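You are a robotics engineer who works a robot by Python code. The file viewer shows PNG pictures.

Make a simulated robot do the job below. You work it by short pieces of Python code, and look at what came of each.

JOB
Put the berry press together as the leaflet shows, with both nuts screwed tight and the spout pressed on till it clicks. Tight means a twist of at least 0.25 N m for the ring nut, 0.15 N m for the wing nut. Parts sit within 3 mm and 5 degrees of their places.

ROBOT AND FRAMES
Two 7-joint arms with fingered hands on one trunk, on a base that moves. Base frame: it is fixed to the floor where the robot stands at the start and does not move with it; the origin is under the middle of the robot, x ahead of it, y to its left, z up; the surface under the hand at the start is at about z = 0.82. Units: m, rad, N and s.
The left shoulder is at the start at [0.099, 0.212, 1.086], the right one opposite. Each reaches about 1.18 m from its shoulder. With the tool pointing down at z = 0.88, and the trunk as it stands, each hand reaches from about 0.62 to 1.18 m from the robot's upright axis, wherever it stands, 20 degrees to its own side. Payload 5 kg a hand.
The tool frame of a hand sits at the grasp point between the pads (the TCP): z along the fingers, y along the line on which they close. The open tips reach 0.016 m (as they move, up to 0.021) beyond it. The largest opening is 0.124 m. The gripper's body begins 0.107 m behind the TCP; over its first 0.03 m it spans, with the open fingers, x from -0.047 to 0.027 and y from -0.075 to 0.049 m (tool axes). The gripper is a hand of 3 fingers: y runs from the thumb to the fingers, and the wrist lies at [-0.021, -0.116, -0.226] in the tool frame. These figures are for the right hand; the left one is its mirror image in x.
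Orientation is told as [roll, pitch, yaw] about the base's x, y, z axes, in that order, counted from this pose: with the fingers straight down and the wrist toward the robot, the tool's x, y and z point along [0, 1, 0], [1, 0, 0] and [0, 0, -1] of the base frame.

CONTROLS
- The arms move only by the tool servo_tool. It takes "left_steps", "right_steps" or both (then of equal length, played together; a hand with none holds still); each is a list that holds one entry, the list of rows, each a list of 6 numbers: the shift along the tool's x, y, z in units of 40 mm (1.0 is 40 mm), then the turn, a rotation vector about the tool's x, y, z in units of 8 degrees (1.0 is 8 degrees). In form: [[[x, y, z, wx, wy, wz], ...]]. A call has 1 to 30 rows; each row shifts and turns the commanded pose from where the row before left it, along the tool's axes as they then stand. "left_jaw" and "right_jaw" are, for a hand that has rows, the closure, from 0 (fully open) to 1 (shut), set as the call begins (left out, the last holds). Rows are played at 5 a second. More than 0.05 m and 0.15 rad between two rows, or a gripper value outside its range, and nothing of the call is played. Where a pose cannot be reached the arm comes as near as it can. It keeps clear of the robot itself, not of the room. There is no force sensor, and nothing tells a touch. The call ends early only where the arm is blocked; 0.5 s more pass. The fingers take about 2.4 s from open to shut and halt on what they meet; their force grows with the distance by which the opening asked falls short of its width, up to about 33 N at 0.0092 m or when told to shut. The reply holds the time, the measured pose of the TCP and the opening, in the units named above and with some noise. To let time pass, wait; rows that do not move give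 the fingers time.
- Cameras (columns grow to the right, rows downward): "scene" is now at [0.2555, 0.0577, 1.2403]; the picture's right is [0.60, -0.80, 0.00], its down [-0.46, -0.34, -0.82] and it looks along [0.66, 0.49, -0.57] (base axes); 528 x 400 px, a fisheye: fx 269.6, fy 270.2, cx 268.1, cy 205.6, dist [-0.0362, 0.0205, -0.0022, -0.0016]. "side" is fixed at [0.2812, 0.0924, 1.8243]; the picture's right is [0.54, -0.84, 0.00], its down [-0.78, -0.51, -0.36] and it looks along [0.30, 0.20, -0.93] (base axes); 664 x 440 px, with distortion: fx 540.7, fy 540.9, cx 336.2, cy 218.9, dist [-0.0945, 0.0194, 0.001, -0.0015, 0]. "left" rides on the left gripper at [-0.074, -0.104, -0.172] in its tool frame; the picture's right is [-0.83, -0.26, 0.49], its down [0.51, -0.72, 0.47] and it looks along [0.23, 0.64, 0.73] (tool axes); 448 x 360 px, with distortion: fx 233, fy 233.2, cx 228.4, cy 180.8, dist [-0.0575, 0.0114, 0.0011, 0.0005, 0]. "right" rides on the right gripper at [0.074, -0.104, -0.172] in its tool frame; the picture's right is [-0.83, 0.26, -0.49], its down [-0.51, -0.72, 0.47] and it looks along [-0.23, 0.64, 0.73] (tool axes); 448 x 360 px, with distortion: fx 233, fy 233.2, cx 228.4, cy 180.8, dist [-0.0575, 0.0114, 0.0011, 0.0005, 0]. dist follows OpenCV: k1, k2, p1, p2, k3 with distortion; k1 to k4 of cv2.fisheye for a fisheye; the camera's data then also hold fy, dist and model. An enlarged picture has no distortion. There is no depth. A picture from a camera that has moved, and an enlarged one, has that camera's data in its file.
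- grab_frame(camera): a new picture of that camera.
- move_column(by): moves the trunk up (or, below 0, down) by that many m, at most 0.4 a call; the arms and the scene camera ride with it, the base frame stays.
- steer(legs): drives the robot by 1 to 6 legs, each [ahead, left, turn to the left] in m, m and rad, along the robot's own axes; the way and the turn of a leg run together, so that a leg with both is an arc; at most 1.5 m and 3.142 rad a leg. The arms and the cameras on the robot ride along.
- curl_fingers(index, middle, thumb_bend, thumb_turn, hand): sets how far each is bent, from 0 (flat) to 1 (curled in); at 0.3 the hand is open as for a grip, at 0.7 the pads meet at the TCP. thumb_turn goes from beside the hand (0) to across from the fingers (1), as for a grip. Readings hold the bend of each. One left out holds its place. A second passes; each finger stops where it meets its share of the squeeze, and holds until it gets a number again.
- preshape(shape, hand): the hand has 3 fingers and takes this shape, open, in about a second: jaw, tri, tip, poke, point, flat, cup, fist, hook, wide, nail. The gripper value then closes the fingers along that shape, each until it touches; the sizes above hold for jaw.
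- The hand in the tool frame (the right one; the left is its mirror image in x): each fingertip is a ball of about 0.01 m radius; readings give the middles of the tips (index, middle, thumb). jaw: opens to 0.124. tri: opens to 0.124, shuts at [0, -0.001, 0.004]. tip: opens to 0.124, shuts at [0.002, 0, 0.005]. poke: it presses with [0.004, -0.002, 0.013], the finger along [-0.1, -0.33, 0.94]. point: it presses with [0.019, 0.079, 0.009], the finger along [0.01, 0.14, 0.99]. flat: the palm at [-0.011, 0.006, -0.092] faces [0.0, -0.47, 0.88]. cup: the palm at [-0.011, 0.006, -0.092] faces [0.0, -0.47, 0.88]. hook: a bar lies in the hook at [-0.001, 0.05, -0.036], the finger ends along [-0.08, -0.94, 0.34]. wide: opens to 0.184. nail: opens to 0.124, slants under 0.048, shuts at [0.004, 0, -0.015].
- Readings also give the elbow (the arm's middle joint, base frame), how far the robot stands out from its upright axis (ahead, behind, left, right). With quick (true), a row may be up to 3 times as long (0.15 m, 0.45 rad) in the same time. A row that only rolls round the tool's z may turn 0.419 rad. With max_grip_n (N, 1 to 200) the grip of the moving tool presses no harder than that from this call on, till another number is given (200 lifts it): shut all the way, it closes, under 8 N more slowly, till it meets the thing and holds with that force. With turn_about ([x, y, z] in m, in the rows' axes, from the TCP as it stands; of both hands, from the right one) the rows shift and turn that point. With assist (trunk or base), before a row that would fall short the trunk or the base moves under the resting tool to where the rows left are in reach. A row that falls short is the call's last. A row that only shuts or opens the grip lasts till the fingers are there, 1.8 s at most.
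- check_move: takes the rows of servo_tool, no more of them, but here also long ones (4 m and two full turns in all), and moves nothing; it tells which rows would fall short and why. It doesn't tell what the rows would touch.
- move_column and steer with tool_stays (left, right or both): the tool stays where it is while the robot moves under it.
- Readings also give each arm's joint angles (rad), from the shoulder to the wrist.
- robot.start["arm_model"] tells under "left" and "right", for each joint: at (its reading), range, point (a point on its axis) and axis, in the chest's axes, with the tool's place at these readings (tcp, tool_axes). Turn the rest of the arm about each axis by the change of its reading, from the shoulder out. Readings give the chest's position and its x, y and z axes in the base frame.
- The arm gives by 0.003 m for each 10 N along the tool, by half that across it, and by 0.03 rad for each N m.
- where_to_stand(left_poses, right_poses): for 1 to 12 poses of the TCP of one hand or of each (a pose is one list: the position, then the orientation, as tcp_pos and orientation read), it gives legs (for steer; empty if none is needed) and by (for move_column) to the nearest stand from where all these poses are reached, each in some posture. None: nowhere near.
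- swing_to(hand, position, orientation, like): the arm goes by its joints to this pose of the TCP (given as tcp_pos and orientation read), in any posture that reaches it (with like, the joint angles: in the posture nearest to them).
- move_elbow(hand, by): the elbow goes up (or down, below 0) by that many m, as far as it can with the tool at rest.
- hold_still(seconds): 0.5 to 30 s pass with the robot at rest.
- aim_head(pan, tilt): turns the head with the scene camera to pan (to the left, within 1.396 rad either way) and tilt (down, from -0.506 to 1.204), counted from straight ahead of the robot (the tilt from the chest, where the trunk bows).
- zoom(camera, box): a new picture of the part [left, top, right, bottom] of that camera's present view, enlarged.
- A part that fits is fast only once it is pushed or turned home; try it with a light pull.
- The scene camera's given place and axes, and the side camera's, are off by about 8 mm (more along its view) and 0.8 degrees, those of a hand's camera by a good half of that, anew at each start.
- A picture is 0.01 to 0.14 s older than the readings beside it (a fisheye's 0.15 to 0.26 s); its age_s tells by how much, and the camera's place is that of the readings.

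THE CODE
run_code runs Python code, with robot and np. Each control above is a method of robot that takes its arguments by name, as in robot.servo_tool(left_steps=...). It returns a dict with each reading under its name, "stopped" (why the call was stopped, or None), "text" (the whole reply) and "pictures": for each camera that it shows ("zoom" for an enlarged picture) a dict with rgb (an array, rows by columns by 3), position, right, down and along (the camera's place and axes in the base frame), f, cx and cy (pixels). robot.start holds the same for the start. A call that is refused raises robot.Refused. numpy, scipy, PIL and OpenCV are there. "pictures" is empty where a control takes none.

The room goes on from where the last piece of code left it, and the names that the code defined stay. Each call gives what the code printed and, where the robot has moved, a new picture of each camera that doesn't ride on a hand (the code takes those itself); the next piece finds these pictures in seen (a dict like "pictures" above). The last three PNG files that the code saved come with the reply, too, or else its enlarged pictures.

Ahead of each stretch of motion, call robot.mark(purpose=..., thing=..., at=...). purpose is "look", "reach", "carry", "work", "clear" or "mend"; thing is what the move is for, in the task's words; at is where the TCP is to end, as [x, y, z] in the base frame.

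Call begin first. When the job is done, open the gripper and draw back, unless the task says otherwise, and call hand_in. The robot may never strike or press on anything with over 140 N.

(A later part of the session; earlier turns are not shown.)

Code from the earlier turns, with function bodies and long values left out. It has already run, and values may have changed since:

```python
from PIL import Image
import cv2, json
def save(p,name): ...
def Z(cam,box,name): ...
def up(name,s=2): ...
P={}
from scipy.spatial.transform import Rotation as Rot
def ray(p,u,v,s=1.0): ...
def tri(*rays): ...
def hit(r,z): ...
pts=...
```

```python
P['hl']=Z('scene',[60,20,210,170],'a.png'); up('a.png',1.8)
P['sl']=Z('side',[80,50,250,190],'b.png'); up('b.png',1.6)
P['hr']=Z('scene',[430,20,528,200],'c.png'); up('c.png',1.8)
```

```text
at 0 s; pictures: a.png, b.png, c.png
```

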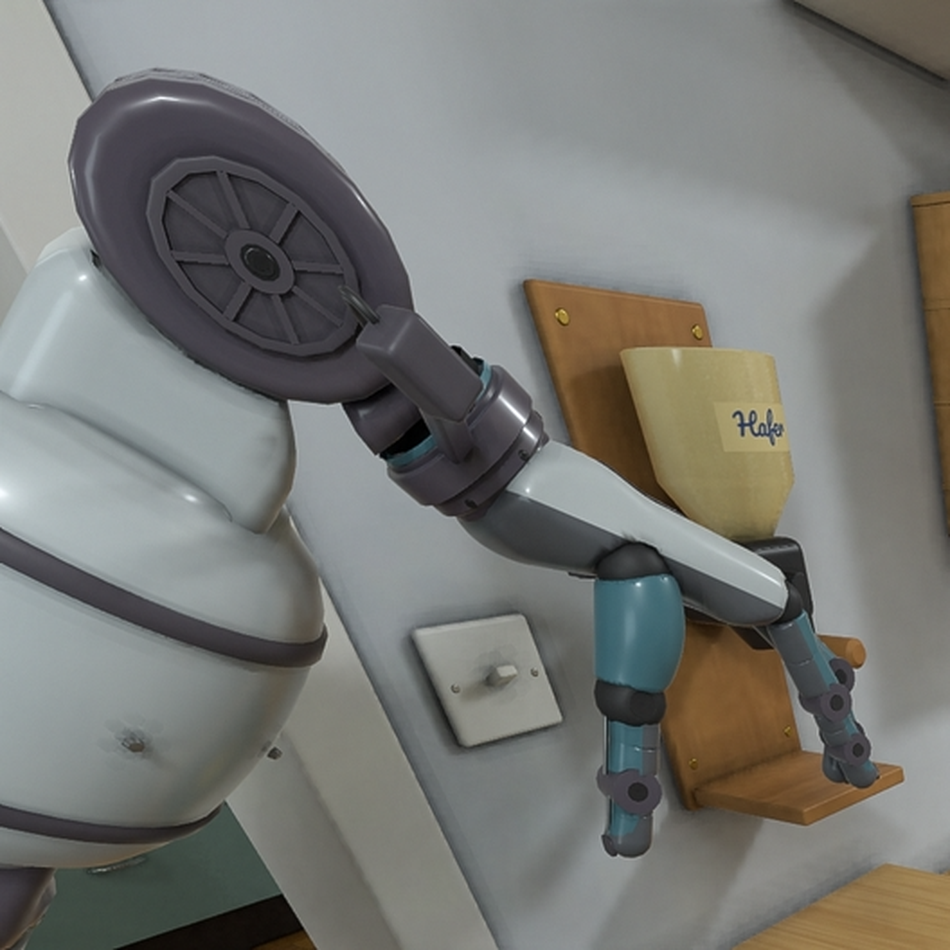

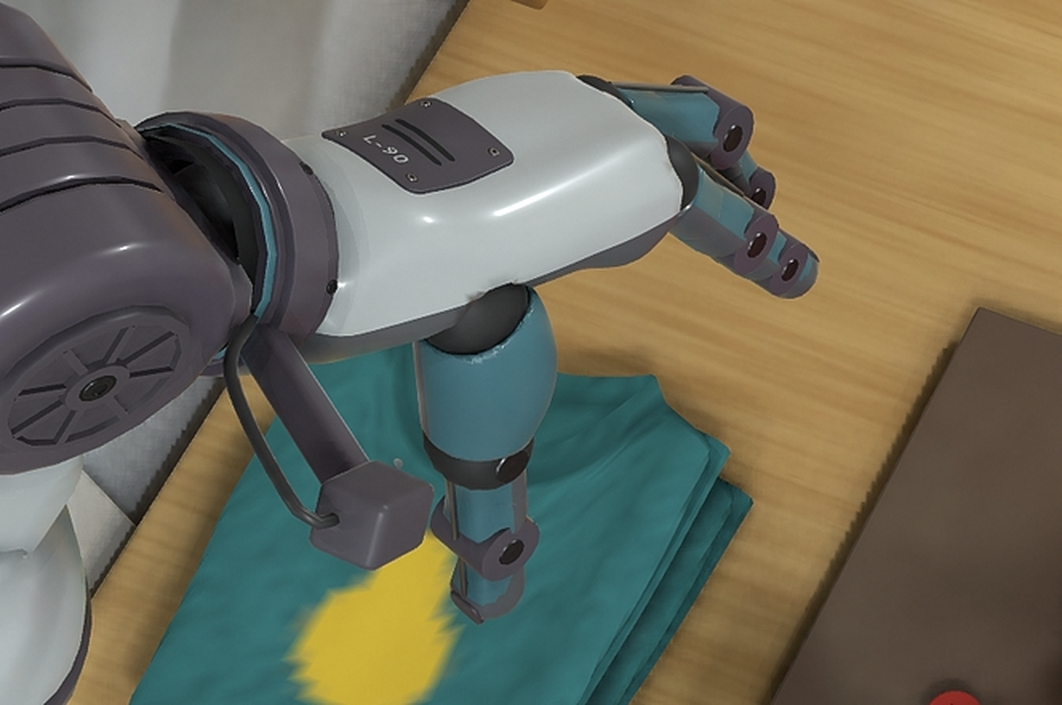

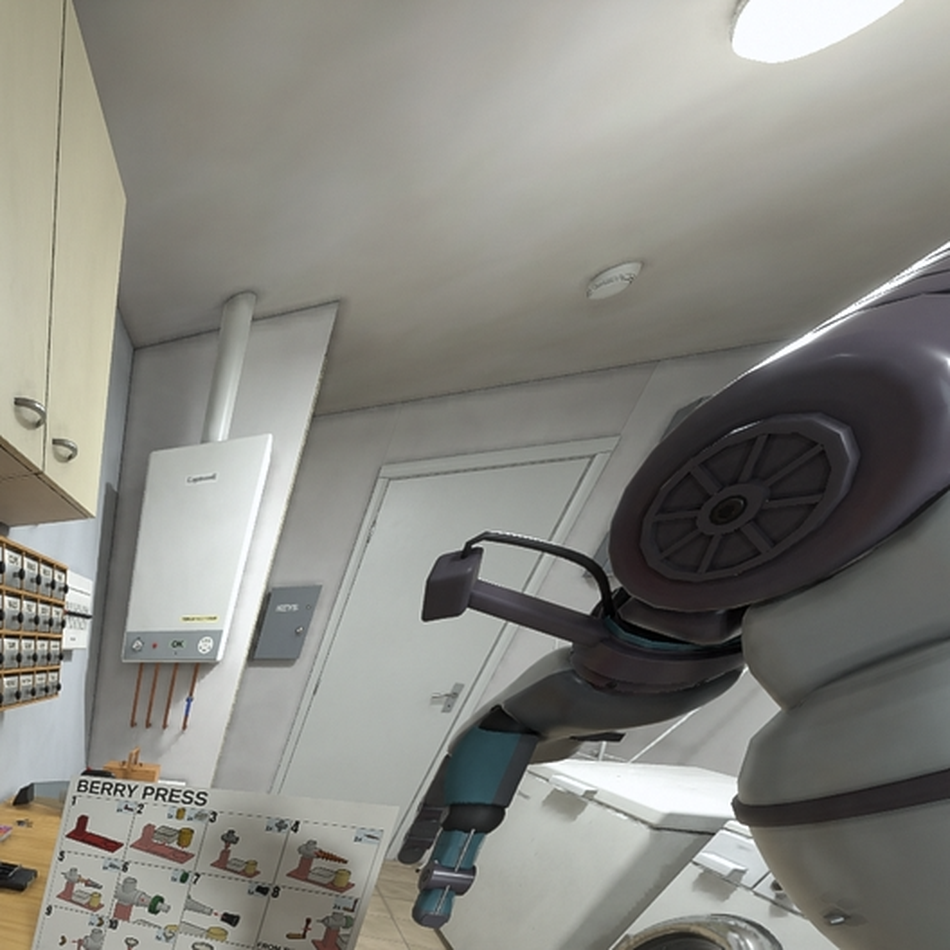

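```python
from scipy.optimize import least_squares
for k,p in P.items():
    p['cam']={'s':'side','h':'scene','l':'left','r':'right'}[k[0]]
for i in range(3):
    r=robot.grab_frame(camera='left'); p=r['pictures']['left']; print(p['position'],p['along'],p['right'],[k for k in r.keys()][:6])
print(r['text'])
P['s4']=Z('side',[350,0,625,200],'a.png'); P['s4']['cam']='side'; up('a.png',1.6)
P['h4']=Z('scene',[285,100,465,250],'b.png'); P['h4']['cam']='scene'; up('b.png',1.8)
P['r2']=Z('right',[0,0,270,230],'c.png'); P['r2']['cam']='right'; up('c.png',2.4)
```

```text
[0.4147 0.4561 1.249 ] [ 0.6403  0.2316 -0.7323] [-0.262  -0.8304 -0.4919] ['stopped', 'text', 'taken', 'pictures']
[0.4147 0.4561 1.249 ] [ 0.6403  0.2316 -0.7323] [-0.262  -0.8304 -0.4919] ['stopped', 'text', 'taken', 'pictures']
[0.4147 0.4561 1.249 ] [ 0.6403  0.2316 -0.7323] [-0.262  -0.8304 -0.4919] ['stopped', 'text', 'taken', 'pictures']
taken
at 0 s; pictures: a.png, b.png, c.png
```

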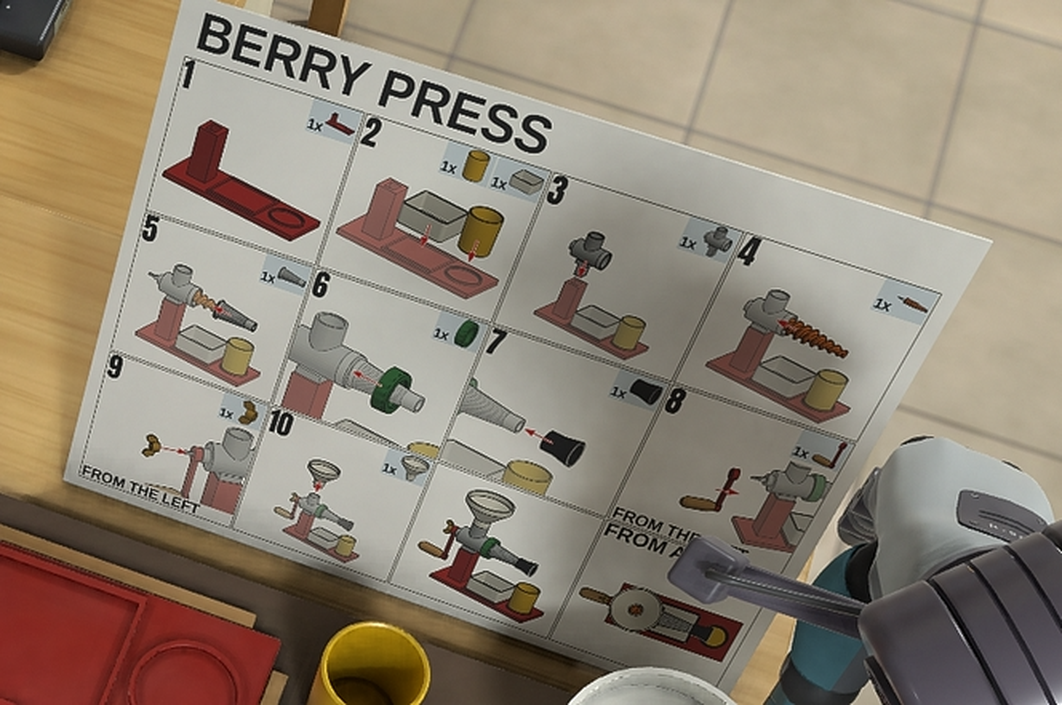

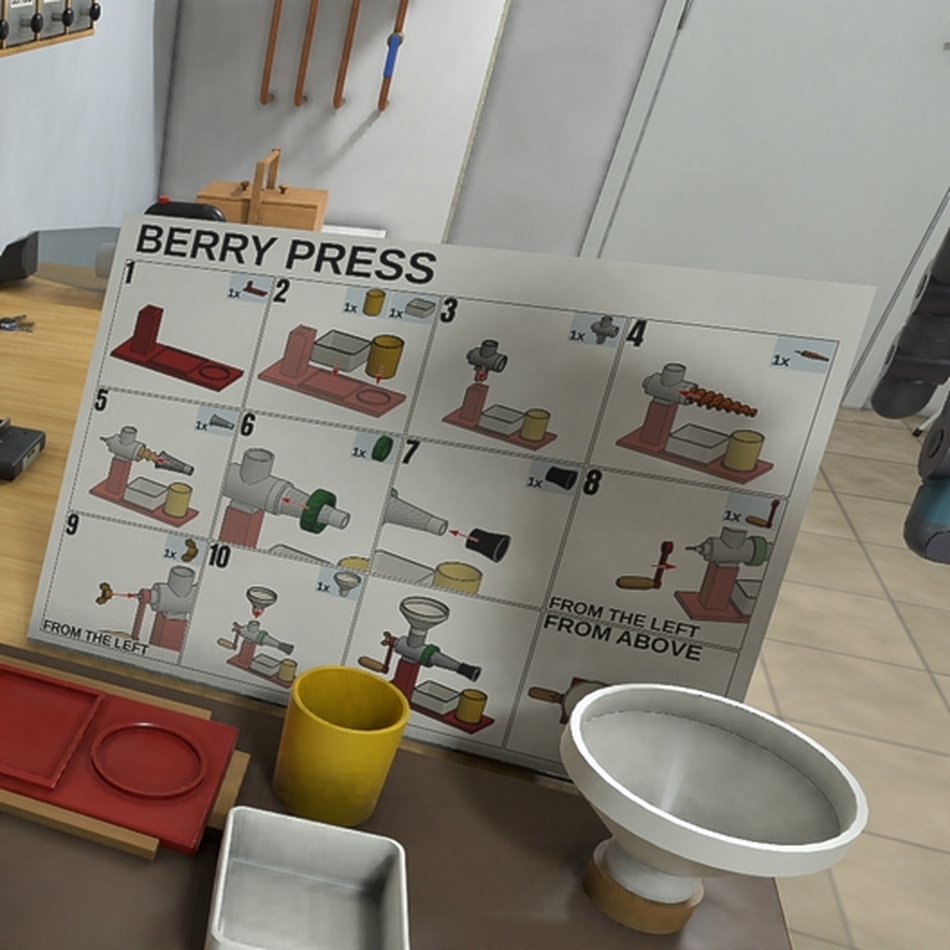

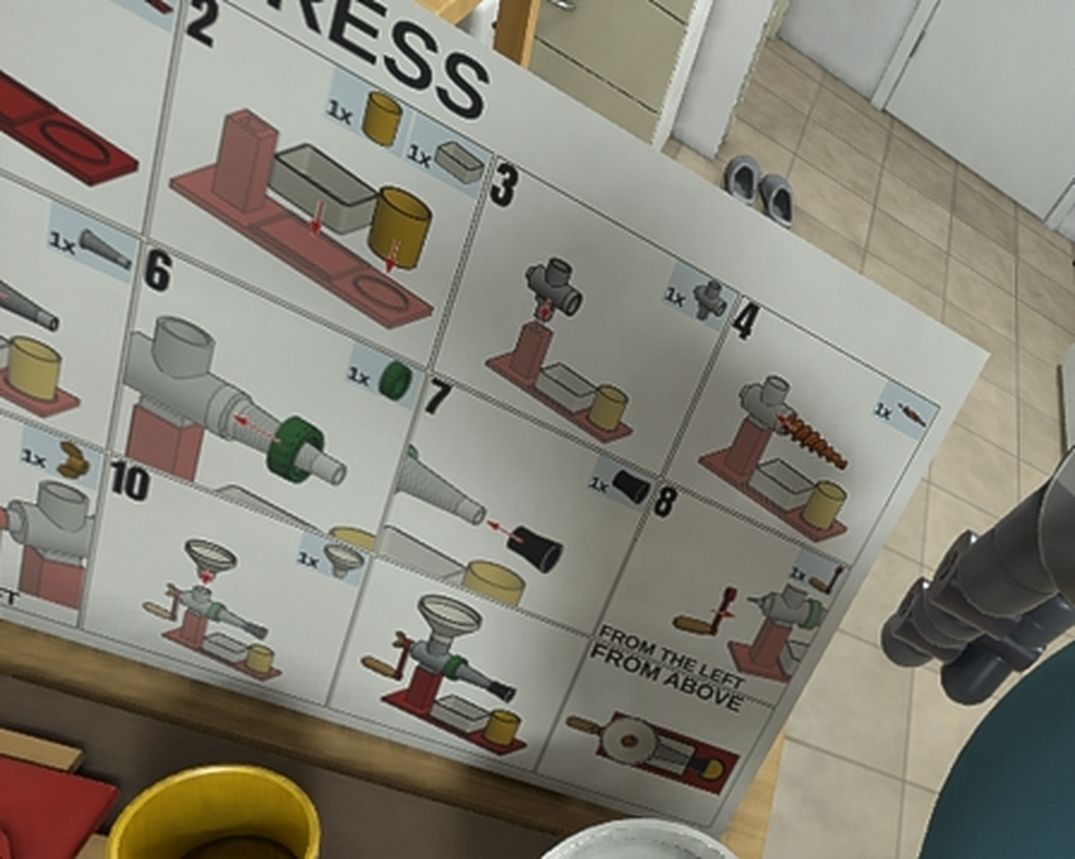

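```python
CAMS=['side','scene','left','right']
COR={c:np.zeros(6) for c in CAMS}
def pose(p,cor=None):
    c=(cor or COR)[p['cam']]
    R=np.array([p['right'],p['down'],p['along']],float).T
    if '_R' not in p:
        U,S,Vt=np.linalg.svd(R); p['_R']=U@Vt
    R=p['_R']
    return np.array(p['position'],float)+R@c[:3], R@Rot.from_rotvec(c[3:]).as_matrix()
def proj(p,X,s=1.0,cor=None):
    o,R=pose(p,cor); X=np.asarray(X,float); q=(X-o)@R
    uv=np.stack([p['f']*q[...,0]/q[...,2]+p['cx'],p['f']*q[...,1]/q[...,2]+p['cy']],-1)
    return (uv+0.5)*s-0.5
def ray(p,u,v,s=1.0):
    u=(u+0.5)/s-0.5; v=(v+0.5)/s-0.5
    o,R=pose(p); d=R@np.array([(u-p['cx'])/p['f'],(v-p['cy'])/p['f'],1]); return o,d/np.linalg.norm(d)
SC={'side':1.6,'scene':1.8,'left':2.4,'right':2.4}
def rr(k,u,v): return ray(P[k],u,v,SC[P[k]['cam']])
OBS={}  # name -> list of (pic,u,v) in native px
def ob(name,**kw):
    for k,(u,v) in kw.items():
        s=SC[P[k]['cam']]; OBS.setdefault(name,{})[k]=((u+0.5)/s-0.5,(v+0.5)/s-0.5)
ob('post_BL',s1=(677,67),h1=(795,117),l1=(93,418))
ob('post_BR',s1=(784,103),h1=(896,140),l1=(195,333))
ob('post_FR',s1=(733,218),h1=(835,204),l1=(302,407))
ob('post_FL',s1=(622,180),h1=(728,178),l1=(192,499))
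ob('sock_BL',s1=(688,97),h1=(801,133),l1=(135,413))
ob('sock_BR',s1=(748,117),h1=(860,147),l1=(192,365))
ob('sock_FR',s1=(717,187),h1=(823,184),l1=(256,410))
ob('sock_FL',s1=(657,166),h1=(765,169),l1=(196,462))
ob('crankhole',s1=(380,428),h1=(456,488),l2=(424,298))
ob('knobtop',s1=(565,485),h1=(621,427),l2=(628,124),l1=(536,723),h2=(212,124))
ob('neck',s1=(209,513),h1=(205,355),l2=(545,425))
ob('tray_FL',s1=(765,428),h1=(856,500),l1=(471,590),h2=(400,183))
ob('tray_FR',s2=(667,28),h2=(637,255),l1=(752,372))
ob('tray_BR',h2=(711,117),l1=(491,233),s4=(146,598),h4=(105,693))
ob('screen_top',s2=(490,123),h2=(476,193),l1=(1002,410),s1=(873,623))
ob('mat_BL',h1=(587,201),l2=(78,124))
ob('cleatF_R',s2=(826,150),h2=(786,349),l1=(996,264))
ob('cleatR_B',s3=(272,112),h2=(924,208),l1=(752,74),h4=(251,754))
ob('cleatB_R',s3=(235,37),h2=(868,146),l1=(604,102),r1=(101,225),s4=(254,613))
ob('leaf_TR',s4=(993,240),h4=(877,287),r2=(990,354))
ob('leaf_4TR',s4=(941,293),h4=(838,342),r2=(938,407))
ob('leaf_x23',s4=(488,323),h4=(402,433),r2=(429,372))
ob('leaf_x11',s4=(550,636),h4=(504,747),r2=(538,770),r1=(653,250))
ob('leaf_9BL',s4=(79,474),h4=(41,628),l1=(194,307))
ob('leaf_x9',s4=(233,526),h4=(180,663),l1=(405,133),r2=(79,625))
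ANCH={}
HOR=[['post_BL','post_BR','post_FR','post_FL','sock_BL','sock_BR','sock_FR','sock_FL'],['tray_FL','tray_FR','tray_BR'],['cleatF_R','cleatR_B','cleatB_R']]
PT={}
PRI={'side':(0.006,0.006,0.008,0.009),'scene':(0.006,0.006,0.008,0.009),'left':(0.003,0.003,0.004,0.005),'right':(0.003,0.003,0.004,0.005)}
def BA(verbose=True):
    names=[n for n in OBS if len(OBS[n])>=2]
    x0=[COR[c] for c in CAMS]+[tri(*[ray(P[k],*uv) for k,uv in OBS[n].items()])[0] for n in names]
    x0=np.concatenate(x0)
    bypic={}
    for i,n in enumerate(names):
        for k,uv in OBS[n].items(): bypic.setdefault(k,[]).append((i,uv))
    bypic={k:(np.array([a for a,b in v]),np.array([b for a,b in v])) for k,v in bypic.items()}
    def f(x):
        cor={c:x[6*i:6*i+6] for i,c in enumerate(CAMS)}; X=x[24:].reshape(-1,3); r=[]
        for k,(ii,uv) in bypic.items(): r.append((proj(P[k],X[ii],1,cor)-uv).ravel()/0.7)
        for c in CAMS:
            a=PRI[c]; r.append(cor[c]/np.array([a[0],a[1],a[2],a[3],a[3],a[3]]))
        for h in HOR:
            z=X[[names.index(n) for n in h],2]; r.append((z-z.mean())/0.0002)
        return np.concatenate(r)
    s=least_squares(f,x0,loss='soft_l1',f_scale=2,x_scale=0.001)
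    for i,c in enumerate(CAMS): COR[c]=s.x[6*i:6*i+6].copy()
    X=s.x[24:].reshape(-1,3)
    cov=np.linalg.inv(s.jac.T@s.jac); sd=np.sqrt(np.diag(cov))
    for i,n in enumerate(names):
        PT[n]=X[i]
        if verbose and not n.startswith('_'): print(n,X[i],sd[24+3*i:27+3*i],{k:round(float(np.linalg.norm(proj(P[k],X[i])-uv)),1) for k,uv in OBS[n].items()})
    for i,c in enumerate(CAMS): print(c,COR[c],sd[6*i:6*i+6])
BA()
```

```text
post_BL [0.6838 0.4278 0.9331] [0.0031 0.0028 0.0039] {'s1': 0.6, 'h1': 0.3, 'l1': 0.7}
post_BR [0.6914 0.3912 0.9332] [0.0031 0.0026 0.0039] {'s1': 0.4, 'h1': 0.3, 'l1': 0.2}
post_FR [0.6484 0.382  0.9331] [0.0029 0.0026 0.0039] {'s1': 0.3, 'h1': 0.3, 'l1': 0.5}
post_FL [0.6404 0.4191 0.9332] [0.0029 0.0027 0.0039] {'s1': 0.1, 'h1': 0.3, 'l1': 0.2}
sock_BL [0.6765 0.4184 0.9332] [0.0031 0.0027 0.0039] {'s1': 0.3, 'h1': 1.1, 'l1': 0.8}
sock_BR [0.681  0.3978 0.9332] [0.0031 0.0027 0.0039] {'s1': 0.4, 'h1': 0.5, 'l1': 0.6}
sock_FR [0.6549 0.3922 0.9332] [0.003  0.0026 0.0039] {'s1': 0.6, 'h1': 0.3, 'l1': 0.7}
sock_FL [0.6507 0.4126 0.9332] [0.003  0.0027 0.0039] {'s1': 0.3, 'h1': 0.8, 'l1': 0.2}
crankhole [0.5544 0.469  0.8392] [0.0028 0.0031 0.0046] {'s1': 0.2, 'h1': 0.1, 'l2': 0.2}
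knobtop [0.5521 0.383  0.9059] [0.0026 0.0026 0.004 ] {'s1': 0.2, 'h1': 0.4, 'l2': 0.6, 'l1': 1.0, 'h2': 1.6}
neck [0.475  0.4554 0.9446] [0.0026 0.0028 0.0038] {'s1': 0.6, 'h1': 0.4, 'l2': 0.8}
tray_FL [0.6253 0.3583 0.8409] [0.0029 0.0026 0.0045] {'s1': 0.3, 'h1': 0.8, 'l1': 0.1, 'h2': 0.3}
tray_FR [0.6461 0.2577 0.8408] [0.003  0.0024 0.0045] {'s2': 0.8, 'h2': 0.1, 'l1': 2.1}
tray_BR [0.7405 0.2772 0.8409] [0.0035 0.0025 0.0045] {'h2': 0.6, 'l1': 0.7, 's4': 0.8, 'h4': 0.4}
screen_top [0.5609 0.2726 0.9227] [0.0026 0.0023 0.0039] {'s2': 0.1, 'h2': 0.6, 'l1': 0.3, 's1': 0.4}
mat_BL [0.7232 0.5809 0.8262] [0.004  0.0041 0.0052] {'h1': 0.2, 'l2': 0.3}
cleatF_R [0.6408 0.1912 0.8345] [0.003  0.0025 0.0046] {'s2': 0.9, 'h2': 1.0, 'l1': 0.3}
cleatR_B [0.7463 0.1817 0.8344] [0.0036 0.0025 0.0046] {'s3': 0.7, 'h2': 0.6, 'l1': 1.0, 'h4': 0.9}
cleatB_R [0.7706 0.2171 0.8345] [0.0037 0.0025 0.0046] {'s3': 0.7, 'h2': 0.9, 'l1': 1.1, 'r1': 0.1, 's4': 1.9}
leaf_TR [ 1.028  -0.0186  1.0786] [0.0055 0.0033 0.0035] {'s4': 0.1, 'h4': 0.2, 'r2': 0.3}
leaf_4TR [ 1.0098 -0.0124  1.0516] [0.0054 0.0032 0.0036] {'s4': 0.2, 'h4': 0.2, 'r2': 0.5}
leaf_x23 [0.925  0.1798 0.977 ] [0.0046 0.0026 0.004 ] {'s4': 0.7, 'h4': 0.9, 'r2': 1.2}
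leaf_x11 [0.861  0.0611 0.8223] [0.0044 0.0029 0.005 ] {'s4': 0.2, 'h4': 0.0, 'r2': 0.5, 'r1': 0.6}
leaf_9BL [0.8013 0.362  0.8225] [0.004  0.0028 0.005 ] {'s4': 0.3, 'h4': 0.6, 'l1': 0.4}
leaf_x9 [0.8203 0.2616 0.824 ] [0.0041 0.0026 0.0049] {'s4': 0.7, 'h4': 0.5, 'l1': 0.9, 'r2': 0.7}
side [ 0.003  -0.0033  0.0007 -0.0057  0.0029  0.0002] [0.0038 0.0034 0.0051 0.0036 0.0037 0.0031]
scene [ 0.0071 -0.0011 -0.0004  0.0041 -0.0035  0.0015] [0.0028 0.003  0.0029 0.0036 0.0037 0.0029]
left [ 0.0002  0.0019 -0.0006  0.0037  0.002   0.0001] [0.0024 0.0026 0.0027 0.0032 0.0036 0.0031]
right [-0.0005 -0.0001 -0.0011  0.0012  0.0014  0.0003] [0.0026 0.0024 0.003  0.0043 0.0044 0.0032]
at 0 s; pictures: none, as the robot has not moved
```

```python
from scipy import ndimage as ndi
def ZP(cam,X,half,key=None):
    """zoom about 3D point X; half = half-size in metres"""
    g=robot.grab_frame(camera=cam)['pictures'][cam]
    R=np.array([g['right'],g['down'],g['along']],float).T; c=COR[cam]
    o=np.array(g['position'])+R@c[:3]; R=R@Rot.from_rotvec(c[3:]).as_matrix()
    q=(np.asarray(X,float)-o)@R; D=np.linalg.norm(q)
    K=np.array([[g['f'],0,g['cx']],[0,g.get('fy',g['f']),g['cy']],[0,0,1.]])
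    if cam=='scene': uv=cv2.fisheye.projectPoints(q.reshape(1,1,3),np.zeros(3),np.zeros(3),K,np.array(g['dist'],float))[0].ravel()
    else: uv=cv2.projectPoints(q.reshape(1,3),np.zeros(3),np.zeros(3),K,np.array(g['dist'],float))[0].ravel()
    h=half/D*g['f']; H,W=g['rgb'].shape[:2]
    hw=h*(1 if cam=='scene' else W/H)
    box=[int(max(0,uv[0]-hw)),int(max(0,uv[1]-h)),int(min(W,uv[0]+hw)),int(min(H,uv[1]+h))]
    p=robot.zoom(camera=cam,box=box)['pictures']['zoom']; p['cam']=cam
    if key: P[key]=p
    return p
def show(p,name,curves=(),pts=(),s=None,gain=1.0,gamma=1.0):
    if isinstance(p,str): p=P[p]
    s=s or SC[p['cam']]
    a=np.asarray(p['rgb']).astype(float)/255
    a=np.clip(a*gain,0,1)**gamma*255
    im=Image.fromarray(a.astype(np.uint8)); im=np.array(im.resize((int(round(im.width*s)),int(round(im.height*s))),Image.LANCZOS))
    for c in curves:
        if callable(c): c=c(pose(p)[0])
        uv=proj(p,c,s)
        for q in uv:
            if np.all(np.abs(q)<5000): cv2.circle(im,(int(round(q[0]*16)),int(round(q[1]*16))),16,(0,255,255),-1,cv2.LINE_AA,4)
    for X in pts:
        q=proj(p,X,s); cv2.drawMarker(im,(int(round(q[0])),int(round(q[1]))),(255,0,255),cv2.MARKER_CROSS,14,1)
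    Image.fromarray(im).save(name)
def unit(v): v=np.asarray(v,float); return v/np.linalg.norm(v)
def basis(a):
    a=unit(a); e1=unit(np.cross(a,[0,0,1.])) if abs(a[2])<0.9 else unit(np.cross([0,1.,0],a)); return e1,np.cross(a,e1)
def circ(c,a,r,n=60,t0=0,t1=2*np.pi):
    e1,e2=basis(a); t=np.linspace(t0,t1,n); return np.asarray(c)+r*(np.outer(np.cos(t),e1)+np.outer(np.sin(t),e2))
def arc(c,a,r,side=1,span=1.4,n=30):
    def f(o):
        e1,e2=basis(a); d=o-np.asarray(c); t=np.arctan2(d@e2,d@e1)+(0 if side>0 else np.pi); return circ(c,a,r,n,t-span,t+span)
    return f
def seg(a,b,n=20): return np.linspace(np.asarray(a,float),np.asarray(b,float),n)
def sil(c0,r0,c1,r1,sgn,n=15):
    def f(o):
        c0_=np.asarray(c0,float); a=np.asarray(c1,float)-c0_; L=np.linalg.norm(a); a=a/L; e1,e2=basis(a); d=o-c0_
        k=(r1-r0)/L; rho=np.hypot(d@e1,d@e2); t=np.arctan2(d@e2,d@e1)+sgn*np.arccos(np.clip((r0+k*(d@a))/rho,-1,1))
        e=np.cos(t)*e1+np.sin(t)*e2; return seg(c0_+r0*e,np.asarray(c1)+r1*e,n)
    return f
def fit(model,x0,pics,win=(6,4,2.5,2),prior=None,verbose=True,thr=3):
    x=np.array(x0,float); x00=x.copy(); pics=[P[k] if isinstance(k,str) else k for k in pics]
    def cur(x,p):
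        o=pose(p)[0]
        try: cs=model(x,p)
        except TypeError: cs=model(x)
        return [proj(p,c(o) if callable(c) else c) for c in cs]
    for w in win:
        data=[]
        for p in pics:
            if '_g' not in p: p['_g']=ndi.gaussian_filter((np.asarray(p['rgb']).astype(float)/255)**0.7*255,(0.7,0.7,0))
            g=p['_g']; cs=cur(x,p)
            if not cs: data.append(None); continue
            uv=np.concatenate(cs); T=np.concatenate([np.gradient(c,axis=0) for c in cs]); T/=np.linalg.norm(T,axis=1)[:,None]+1e-9
            N=np.stack([-T[:,1],T[:,0]],1); s=np.arange(-w-0.5,w+0.51,0.25)
            Q=uv[:,None]+s[None,:,None]*N[:,None]
            I=np.stack([ndi.map_coordinates(g[...,c],[Q[...,1],Q[...,0]],order=1,mode='nearest') for c in range(3)],-1)
            G=np.linalg.norm(I[:,4:]-I[:,:-4],axis=-1); sm=s[2:-2]
            j=np.argmax(G*np.exp(-0.5*(sm/(1.2*w))**2),1); m=G[np.arange(len(j)),j]
            ok=(m>thr)&(j>0)&(j<len(sm)-1)&(uv[:,0]>2)&(uv[:,1]>2)&(uv[:,0]<g.shape[1]-3)&(uv[:,1]<g.shape[0]-3)
            data.append((uv+sm[j][:,None]*N,N,ok))
        def f(x):
            r=[]
            for p,d in zip(pics,data):
                if d is None: continue
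                E,N,ok=d; r.append((((np.concatenate(cur(x,p))-E)*N).sum(1))[ok])
            if prior is not None: r.append((x-x00)/np.asarray(prior))
            return np.concatenate(r)
        s_=least_squares(f,x,loss='cauchy',f_scale=0.7,x_scale=0.001); x=s_.x
    if verbose: print('fit',x,'med res',round(float(np.median(np.abs(s_.fun))),2),'n',len(s_.fun))
    return x
UP=np.array([0,0,1.])
ZP('side',[0.69,0.15,0.85],0.1,'s5'); ZP('scene',[0.69,0.15,0.85],0.12,'h5')
show('s5','a.png'); show('h5','b.png')
```

```text
at 0 s; pictures: a.png, b.png
```

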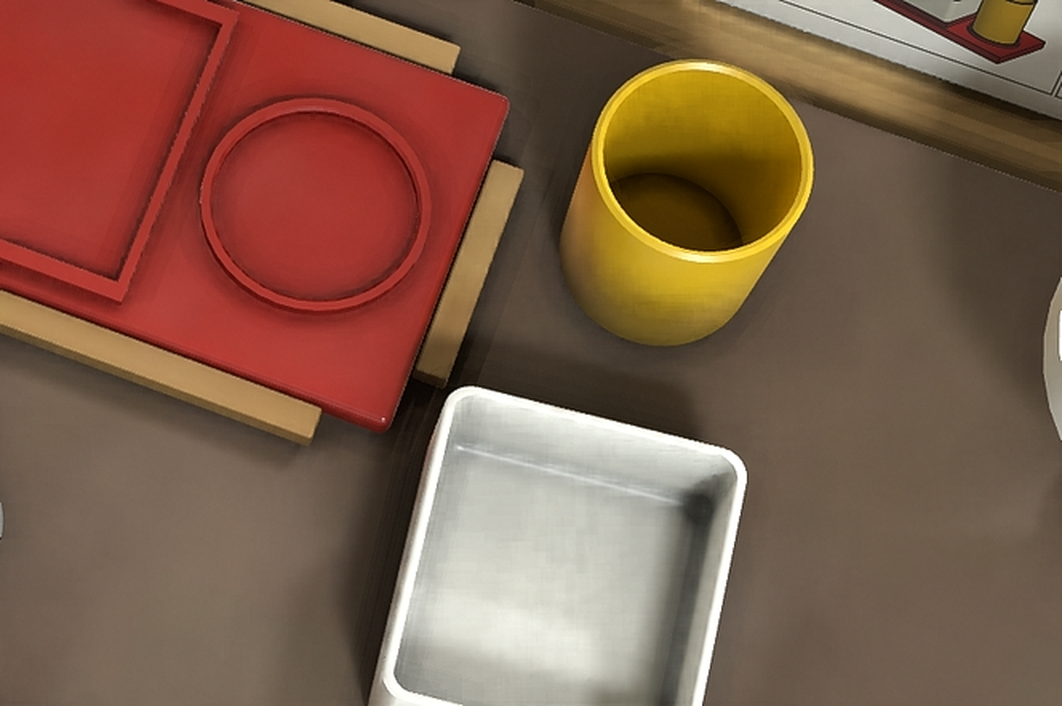

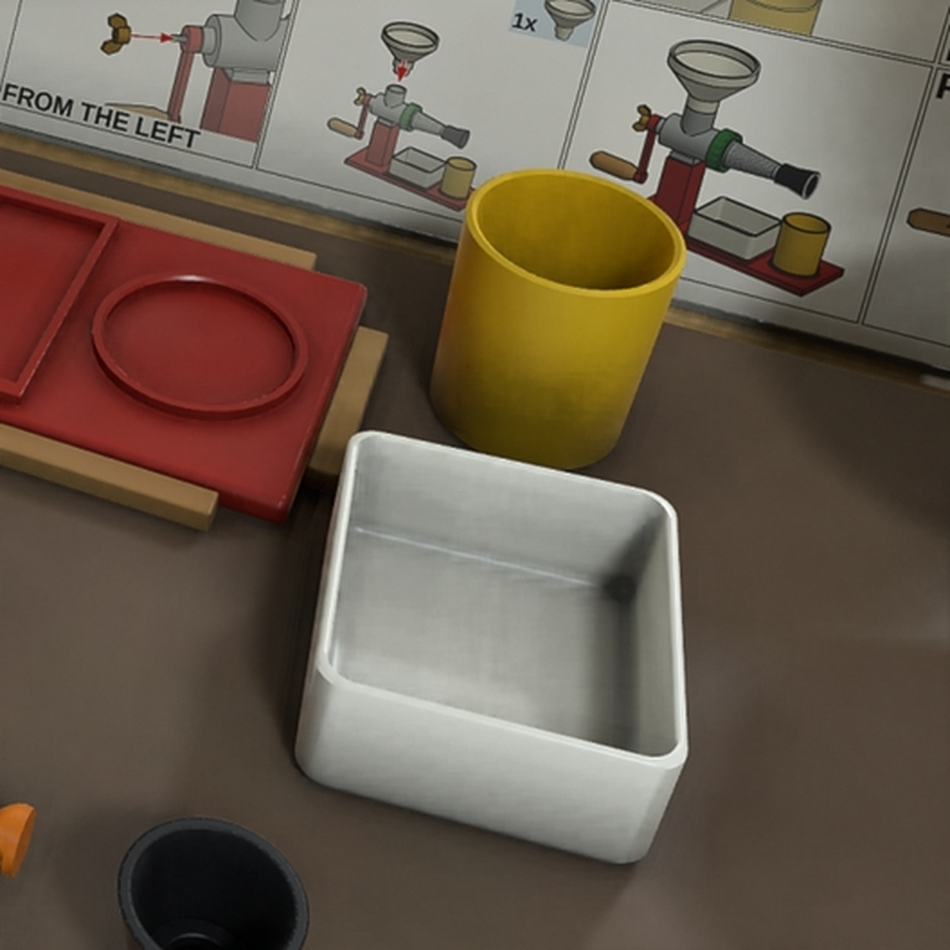

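```python
def rect(c,yaw,a,b,m=0.008,n=15):
    # a: size along u (rotated), b: size along w
    w=np.array([np.cos(yaw),np.sin(yaw),0]); u=np.array([np.sin(yaw),-np.cos(yaw),0]); c=np.asarray(c)
    return [seg(c+s*u*a/2-w*(b/2-m),c+s*u*a/2+w*(b/2-m),n) for s in (1,-1)]+[seg(c+s*w*b/2-u*(a/2-m),c+s*w*b/2+u*(a/2-m),n) for s in (1,-1)]
c0=tri(rr('s5',703,161),rr('h5',575,232)); print(c0)
cupm=lambda x:[arc(x[:3],UP,x[3],-1,1.5),sil(x[:3],x[3],[x[0],x[1],x[4]],x[3],1),sil(x[:3],x[3],[x[0],x[1],x[4]],x[3],-1),arc([x[0],x[1],x[4]],UP,x[3],1,1.0)]
cup=fit(cupm,[*c0[0],0.03,0.826],['s5','h5','r1'],win=(8,5,3,2))
c0=tri(rr('s5',315,204),rr('h5',200,343)); print(c0)
seatm=lambda x:[arc(x[:3],UP,x[3],1,1.4),arc(x[:3],UP,x[4],-1,1.4),arc(x[:3],UP,x[4],1,1.4)]
seat=fit(seatm,[*c0[0],0.034,0.031],['s5','h5','l1'],win=(3,2,2))
for a,b in (((450,385),(352,428)),((750,457),(678,497)),((380,700),(313,676))): print(tri(rr('s5',*a),rr('h5',*b)))
print(tri(rr('s3',368,466),rr('h5',690,768)))
show('s5','a.png',cupm(cup)+seatm(seat)); show('h5','b.png',cupm(cup)+seatm(seat))
```

```text
(array([0.746 , 0.1355, 0.8971]), [0.0001, 0.0001])
fit [0.7466 0.1364 0.8983 0.0293 0.8299] med res 0.58 n 238
(array([0.7022, 0.2265, 0.8379]), [0.0003, 0.0003])
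fit [0.7011 0.2264 0.8395 0.0327 0.0303] med res 0.38 n 257
(array([0.6631, 0.1633, 0.8673]), [0.0001, 0.0001])
(array([0.6893, 0.0831, 0.8679]), [0.0004, 0.0004])
(array([0.5729, 0.1344, 0.8724]), [0.0005, 0.0005])
(array([0.6019, 0.056 , 0.8697]), [0.0007, 0.0007])
at 0 s; pictures: a.png, b.png
```

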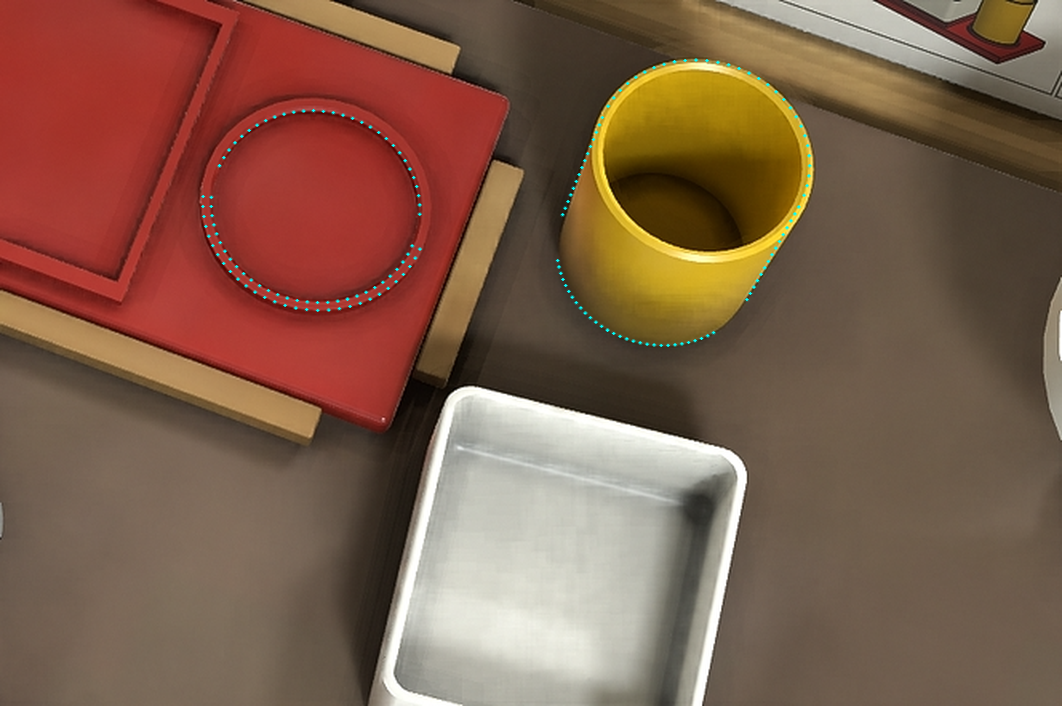

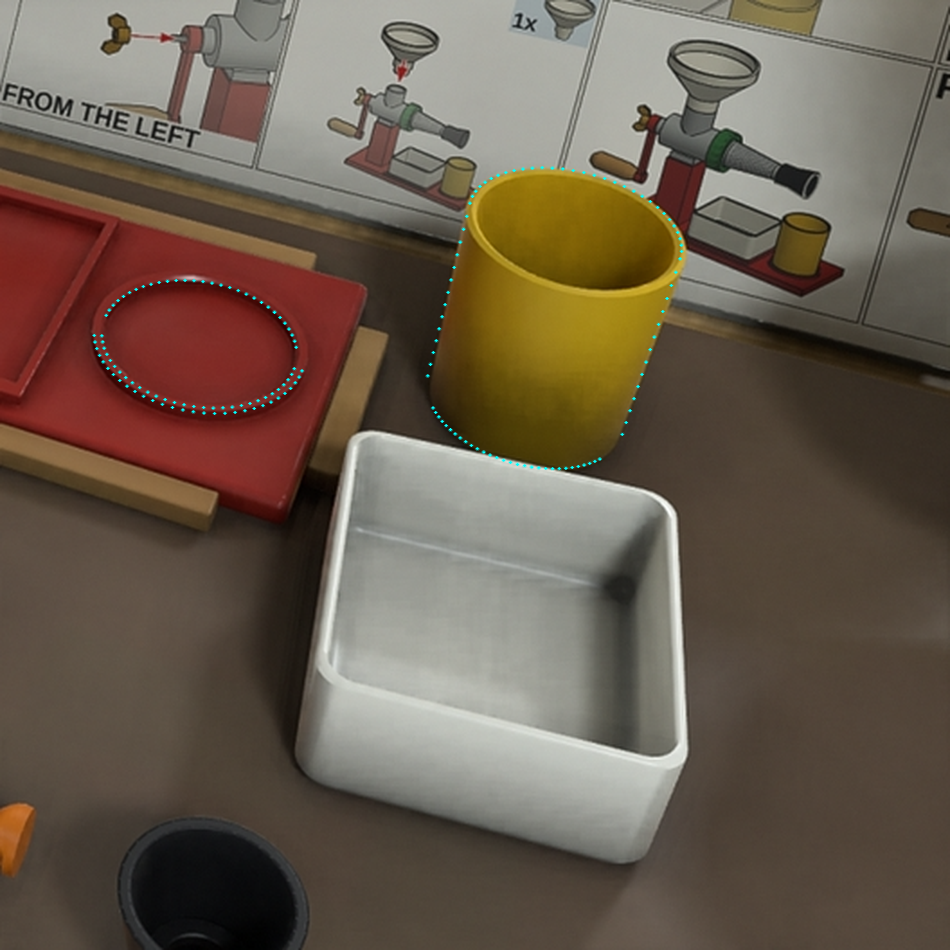

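```python
bowlm=lambda x:rect(x[:3],x[3],x[4],x[5])
bowl=fit(lambda x:bowlm(x)+rect(x[:3],x[3],x[4]-x[6],x[5]-x[6]),[0.632,0.109,0.869,0.325,0.085,0.092,0.005],['s3','h5','h3'],win=(4,3,2,1.5))
c=(PT['tray_FL']+PT['tray_BR'])/2
tray=fit(lambda x:rect(x[:3],x[3],x[4],x[5])+rect(x[:3],x[3],x[4]-x[6],x[5]-x[6]),[*c,0.204,0.1027,0.0964,0.008],['s1','h2','l1'],win=(3,2,1.5))
show('s3','a.png',bowlm(bowl)); show('l1','b.png',rect(tray[:3],tray[3],tray[4]-tray[6],tray[5]-tray[6]))
# kinematics
AM=robot.start['arm_model']
R0=np.array([[0,1,0],[1,0,0],[0,0,-1.]]).T
def ori2R(o): return Rot.from_euler('xyz',o).as_matrix()@R0
def R2ori(R): return Rot.from_matrix(R@R0.T).as_euler('xyz')
S=dict(robot.start)
def chest(S): return np.array(S['chest position']),np.array(S['chest axes']).T
def FK(h,q,ch=None):
    m=AM[h]; cp,cR=ch or chest(S); R=np.eye(3); t=np.zeros(3); pts=[]; axs=[]
    for i in range(7):
        p=np.array(m['point'][i]); a=unit(m['axis'][i])
        pts.append(cp+cR@(R@p+t)); axs.append(cR@R@a)
        Ri=Rot.from_rotvec(a*(q[i]-m['at'][i])).as_matrix()
        t=t+R@(p-Ri@p); R=R@Ri
    return cp+cR@(R@np.array(m['tcp'])+t), cR@R@np.array(m['tool_axes']).T, np.array(pts), np.array(axs)
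for h in ('left','right'):
    p,R,pts,axs=FK(h,S[h+'_joint angles']); print(h,p,R2ori(R)); print(pts)
```

```text
fit [ 0.6347  0.1099  0.8669  0.3127  0.0848  0.0903 -0.    ] med res 0.23 n 360
fit [0.6832 0.3178 0.8412 0.1958 0.1034 0.0956 0.0071] med res 0.22 n 256
left [0.5193 0.5293 1.0787] [ 0.0018 -0.001  -0.0009]
[[0.0993 0.1272 1.0861]
 [0.0993 0.211  1.0861]
 [0.0956 0.3504 1.052 ]
 [0.1131 0.6822 0.9964]
 [0.215  0.6622 1.0987]
 [0.4033 0.5502 1.3041]
 [0.4365 0.5503 1.2603]]
right [ 0.7652 -0.0345  1.0854] [ 0.0002  0.0011 -0.002 ]
[[ 0.0993 -0.1287  1.0861]
 [ 0.0993 -0.2124  1.0861]
 [ 0.2289 -0.269   1.0608]
 [ 0.5456 -0.3771  1.0243]
 [ 0.6029 -0.2792  1.116 ]
 [ 0.6497 -0.0557  1.311 ]
 [ 0.6827 -0.0558  1.267 ]]
at 0 s; pictures: a.png, b.png
```

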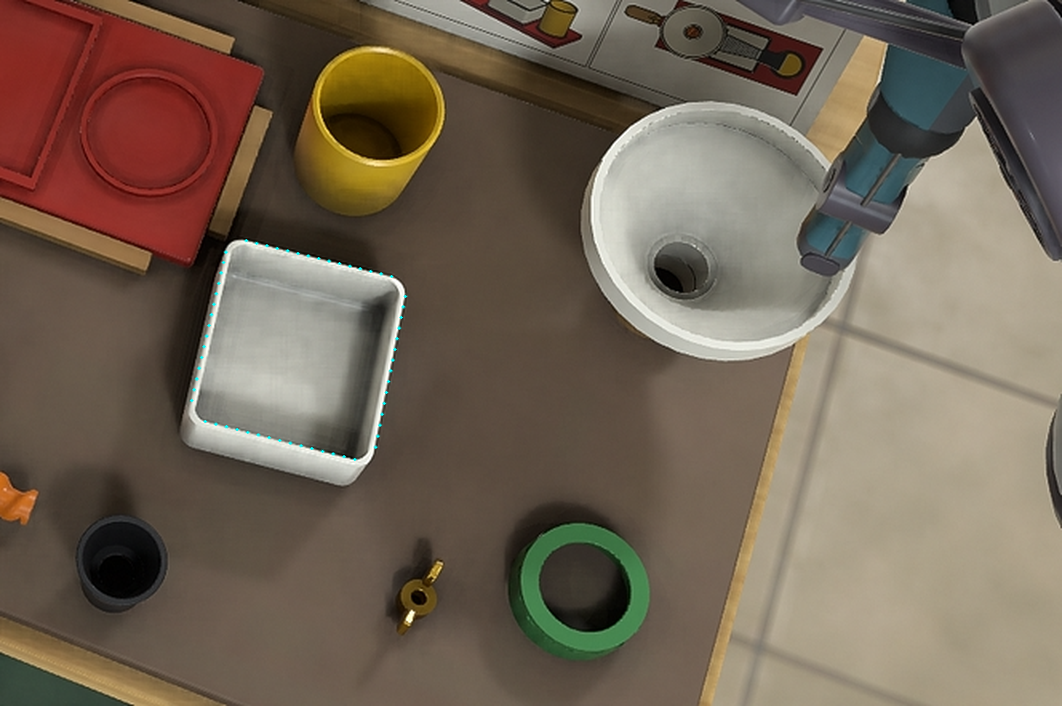

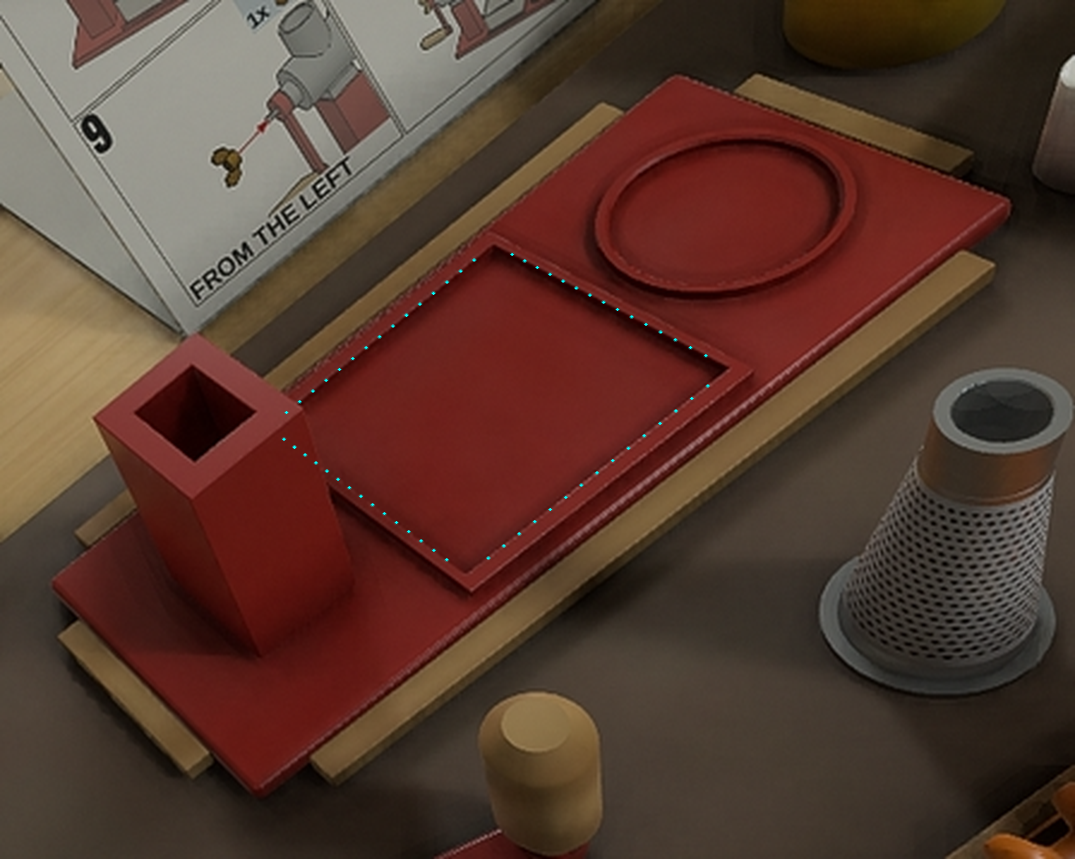

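```python
ZP('side',[0.634,0.11,0.85],0.066,'s6'); ZP('scene',[0.634,0.11,0.85],0.075,'h6')
bm=lambda x:bowlm(x)+rect(x[:3],x[3],x[4]-x[6],x[5]-x[6])
bowl=fit(bm,[0.6338,0.1095,0.868,0.3127,0.0865,0.0935,0.005],['s6','h6'],win=(3,2,1.5),prior=[1,1,1,1,1,1,0.0002])
show('s6','a.png',bm(bowl)); show('h6','b.png',bm(bowl))
```

```text
fit [0.6352 0.1093 0.8665 0.3129 0.0863 0.0958 0.0056] med res 0.29 n 187
at 0 s; pictures: a.png, b.png
```

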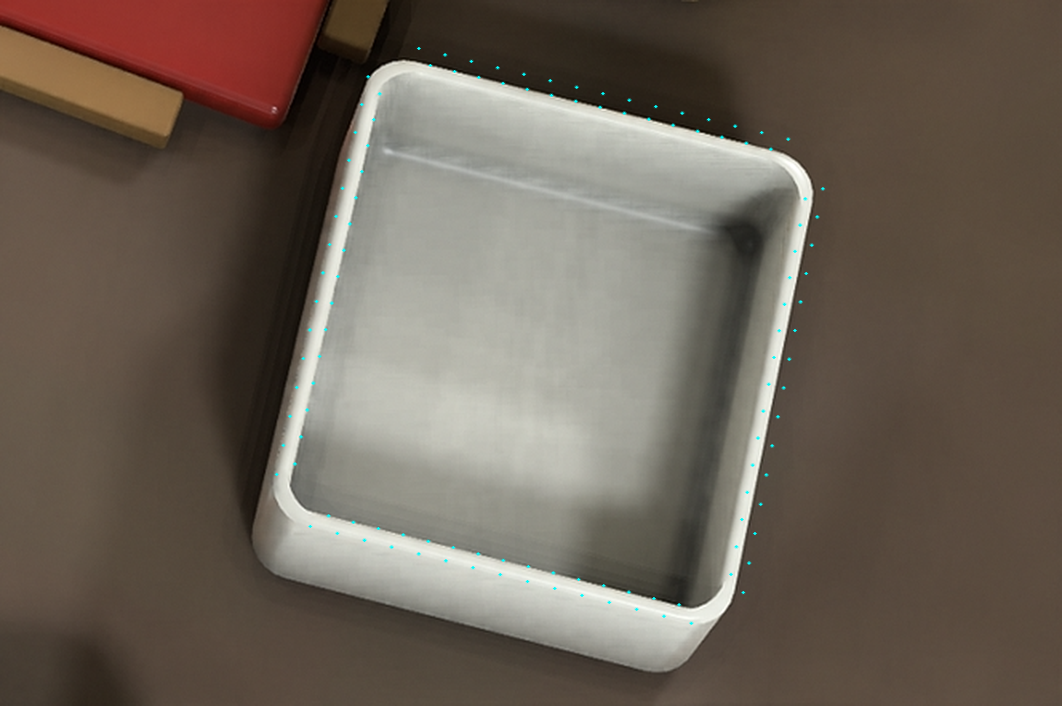

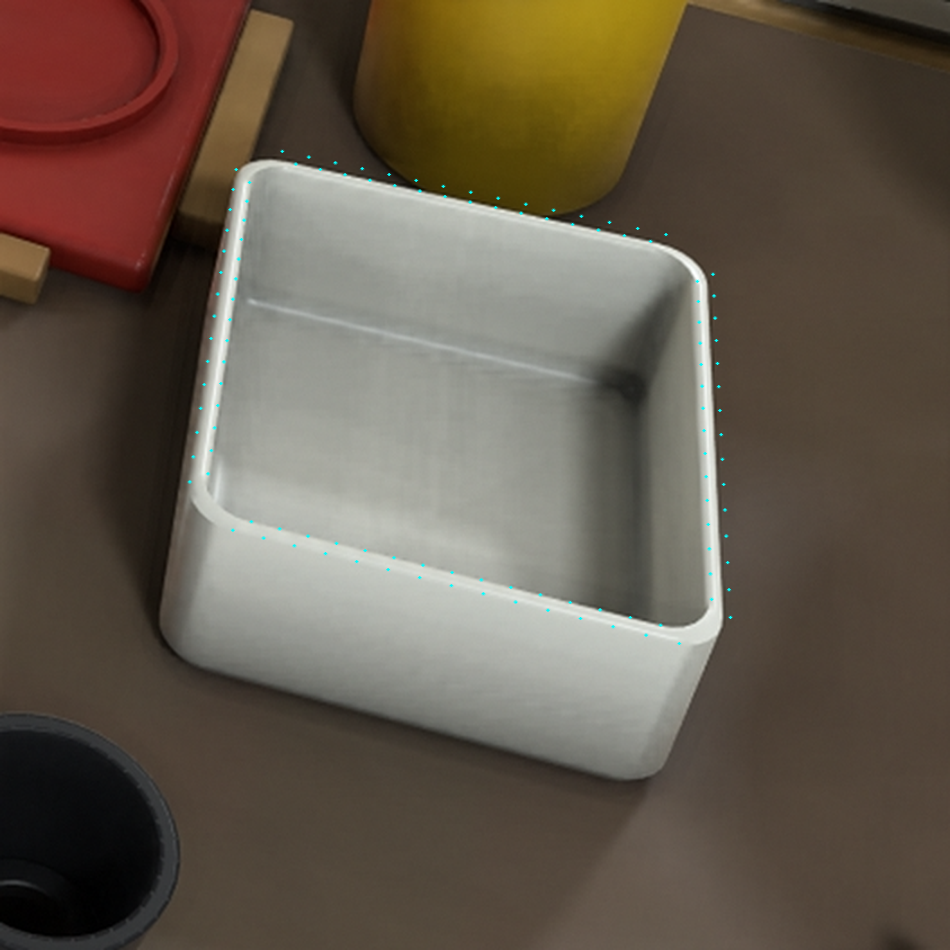

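```python
def fitpts(model,x0,picks,prior=None,verbose=True):
    x0=np.array(x0,float)
    def f(x):
        r=[]
        for k,L in picks.items():
            p=P[k]; o=pose(p)[0]; cs=[proj(p,c(o) if callable(c) else c,SC[p['cam']]) for c in model(x)]
            A=np.concatenate([c[:-1] for c in cs]); B=np.concatenate([c[1:] for c in cs]); D=B-A; n=(D*D).sum(1)+1e-12
            for q in np.array(L,float):
                t=np.clip(((q-A)*D).sum(1)/n,0,1); d=np.linalg.norm(A+t[:,None]*D-q,axis=1); j=np.argmin(d)
                r.append(d[j]*np.sign(D[j,0]*(q-A[j])[1]-D[j,1]*(q-A[j])[0]))
        if prior is not None: r+=list((x-x0)/np.asarray(prior))
        return np.array(r)
    s=least_squares(f,x0,x_scale=0.001)
    if verbose: print('fitpts',s.x,'res',np.round(s.fun,1))
    return s.x
bowl=fitpts(lambda x:rect(x[:3],x[3],x[4],x[5],0.002),[0.6338,0.1085,0.868,0.3127,0.085,0.092],
 {'s6':[(450,67),(750,143),(803,250),(743,550),(340,533),(660,615),(358,110),(277,470)],'h6':[(310,165),(620,233),(710,330),(720,560),(260,537),(640,636),(230,220),(192,470)]})
show('s6','a.png',bowlm(bowl))
```

```text
fitpts [0.6339 0.1095 0.8663 0.3108 0.0851 0.0936] res [-0.5  1.1 -1.1 -1.1 -0.6 -0.6 -2.6  0.  -0.5 -0.4  1.2  0.8 -0.2  1.6  1.2  1.2]
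at 0 s; pictures: a.png
```

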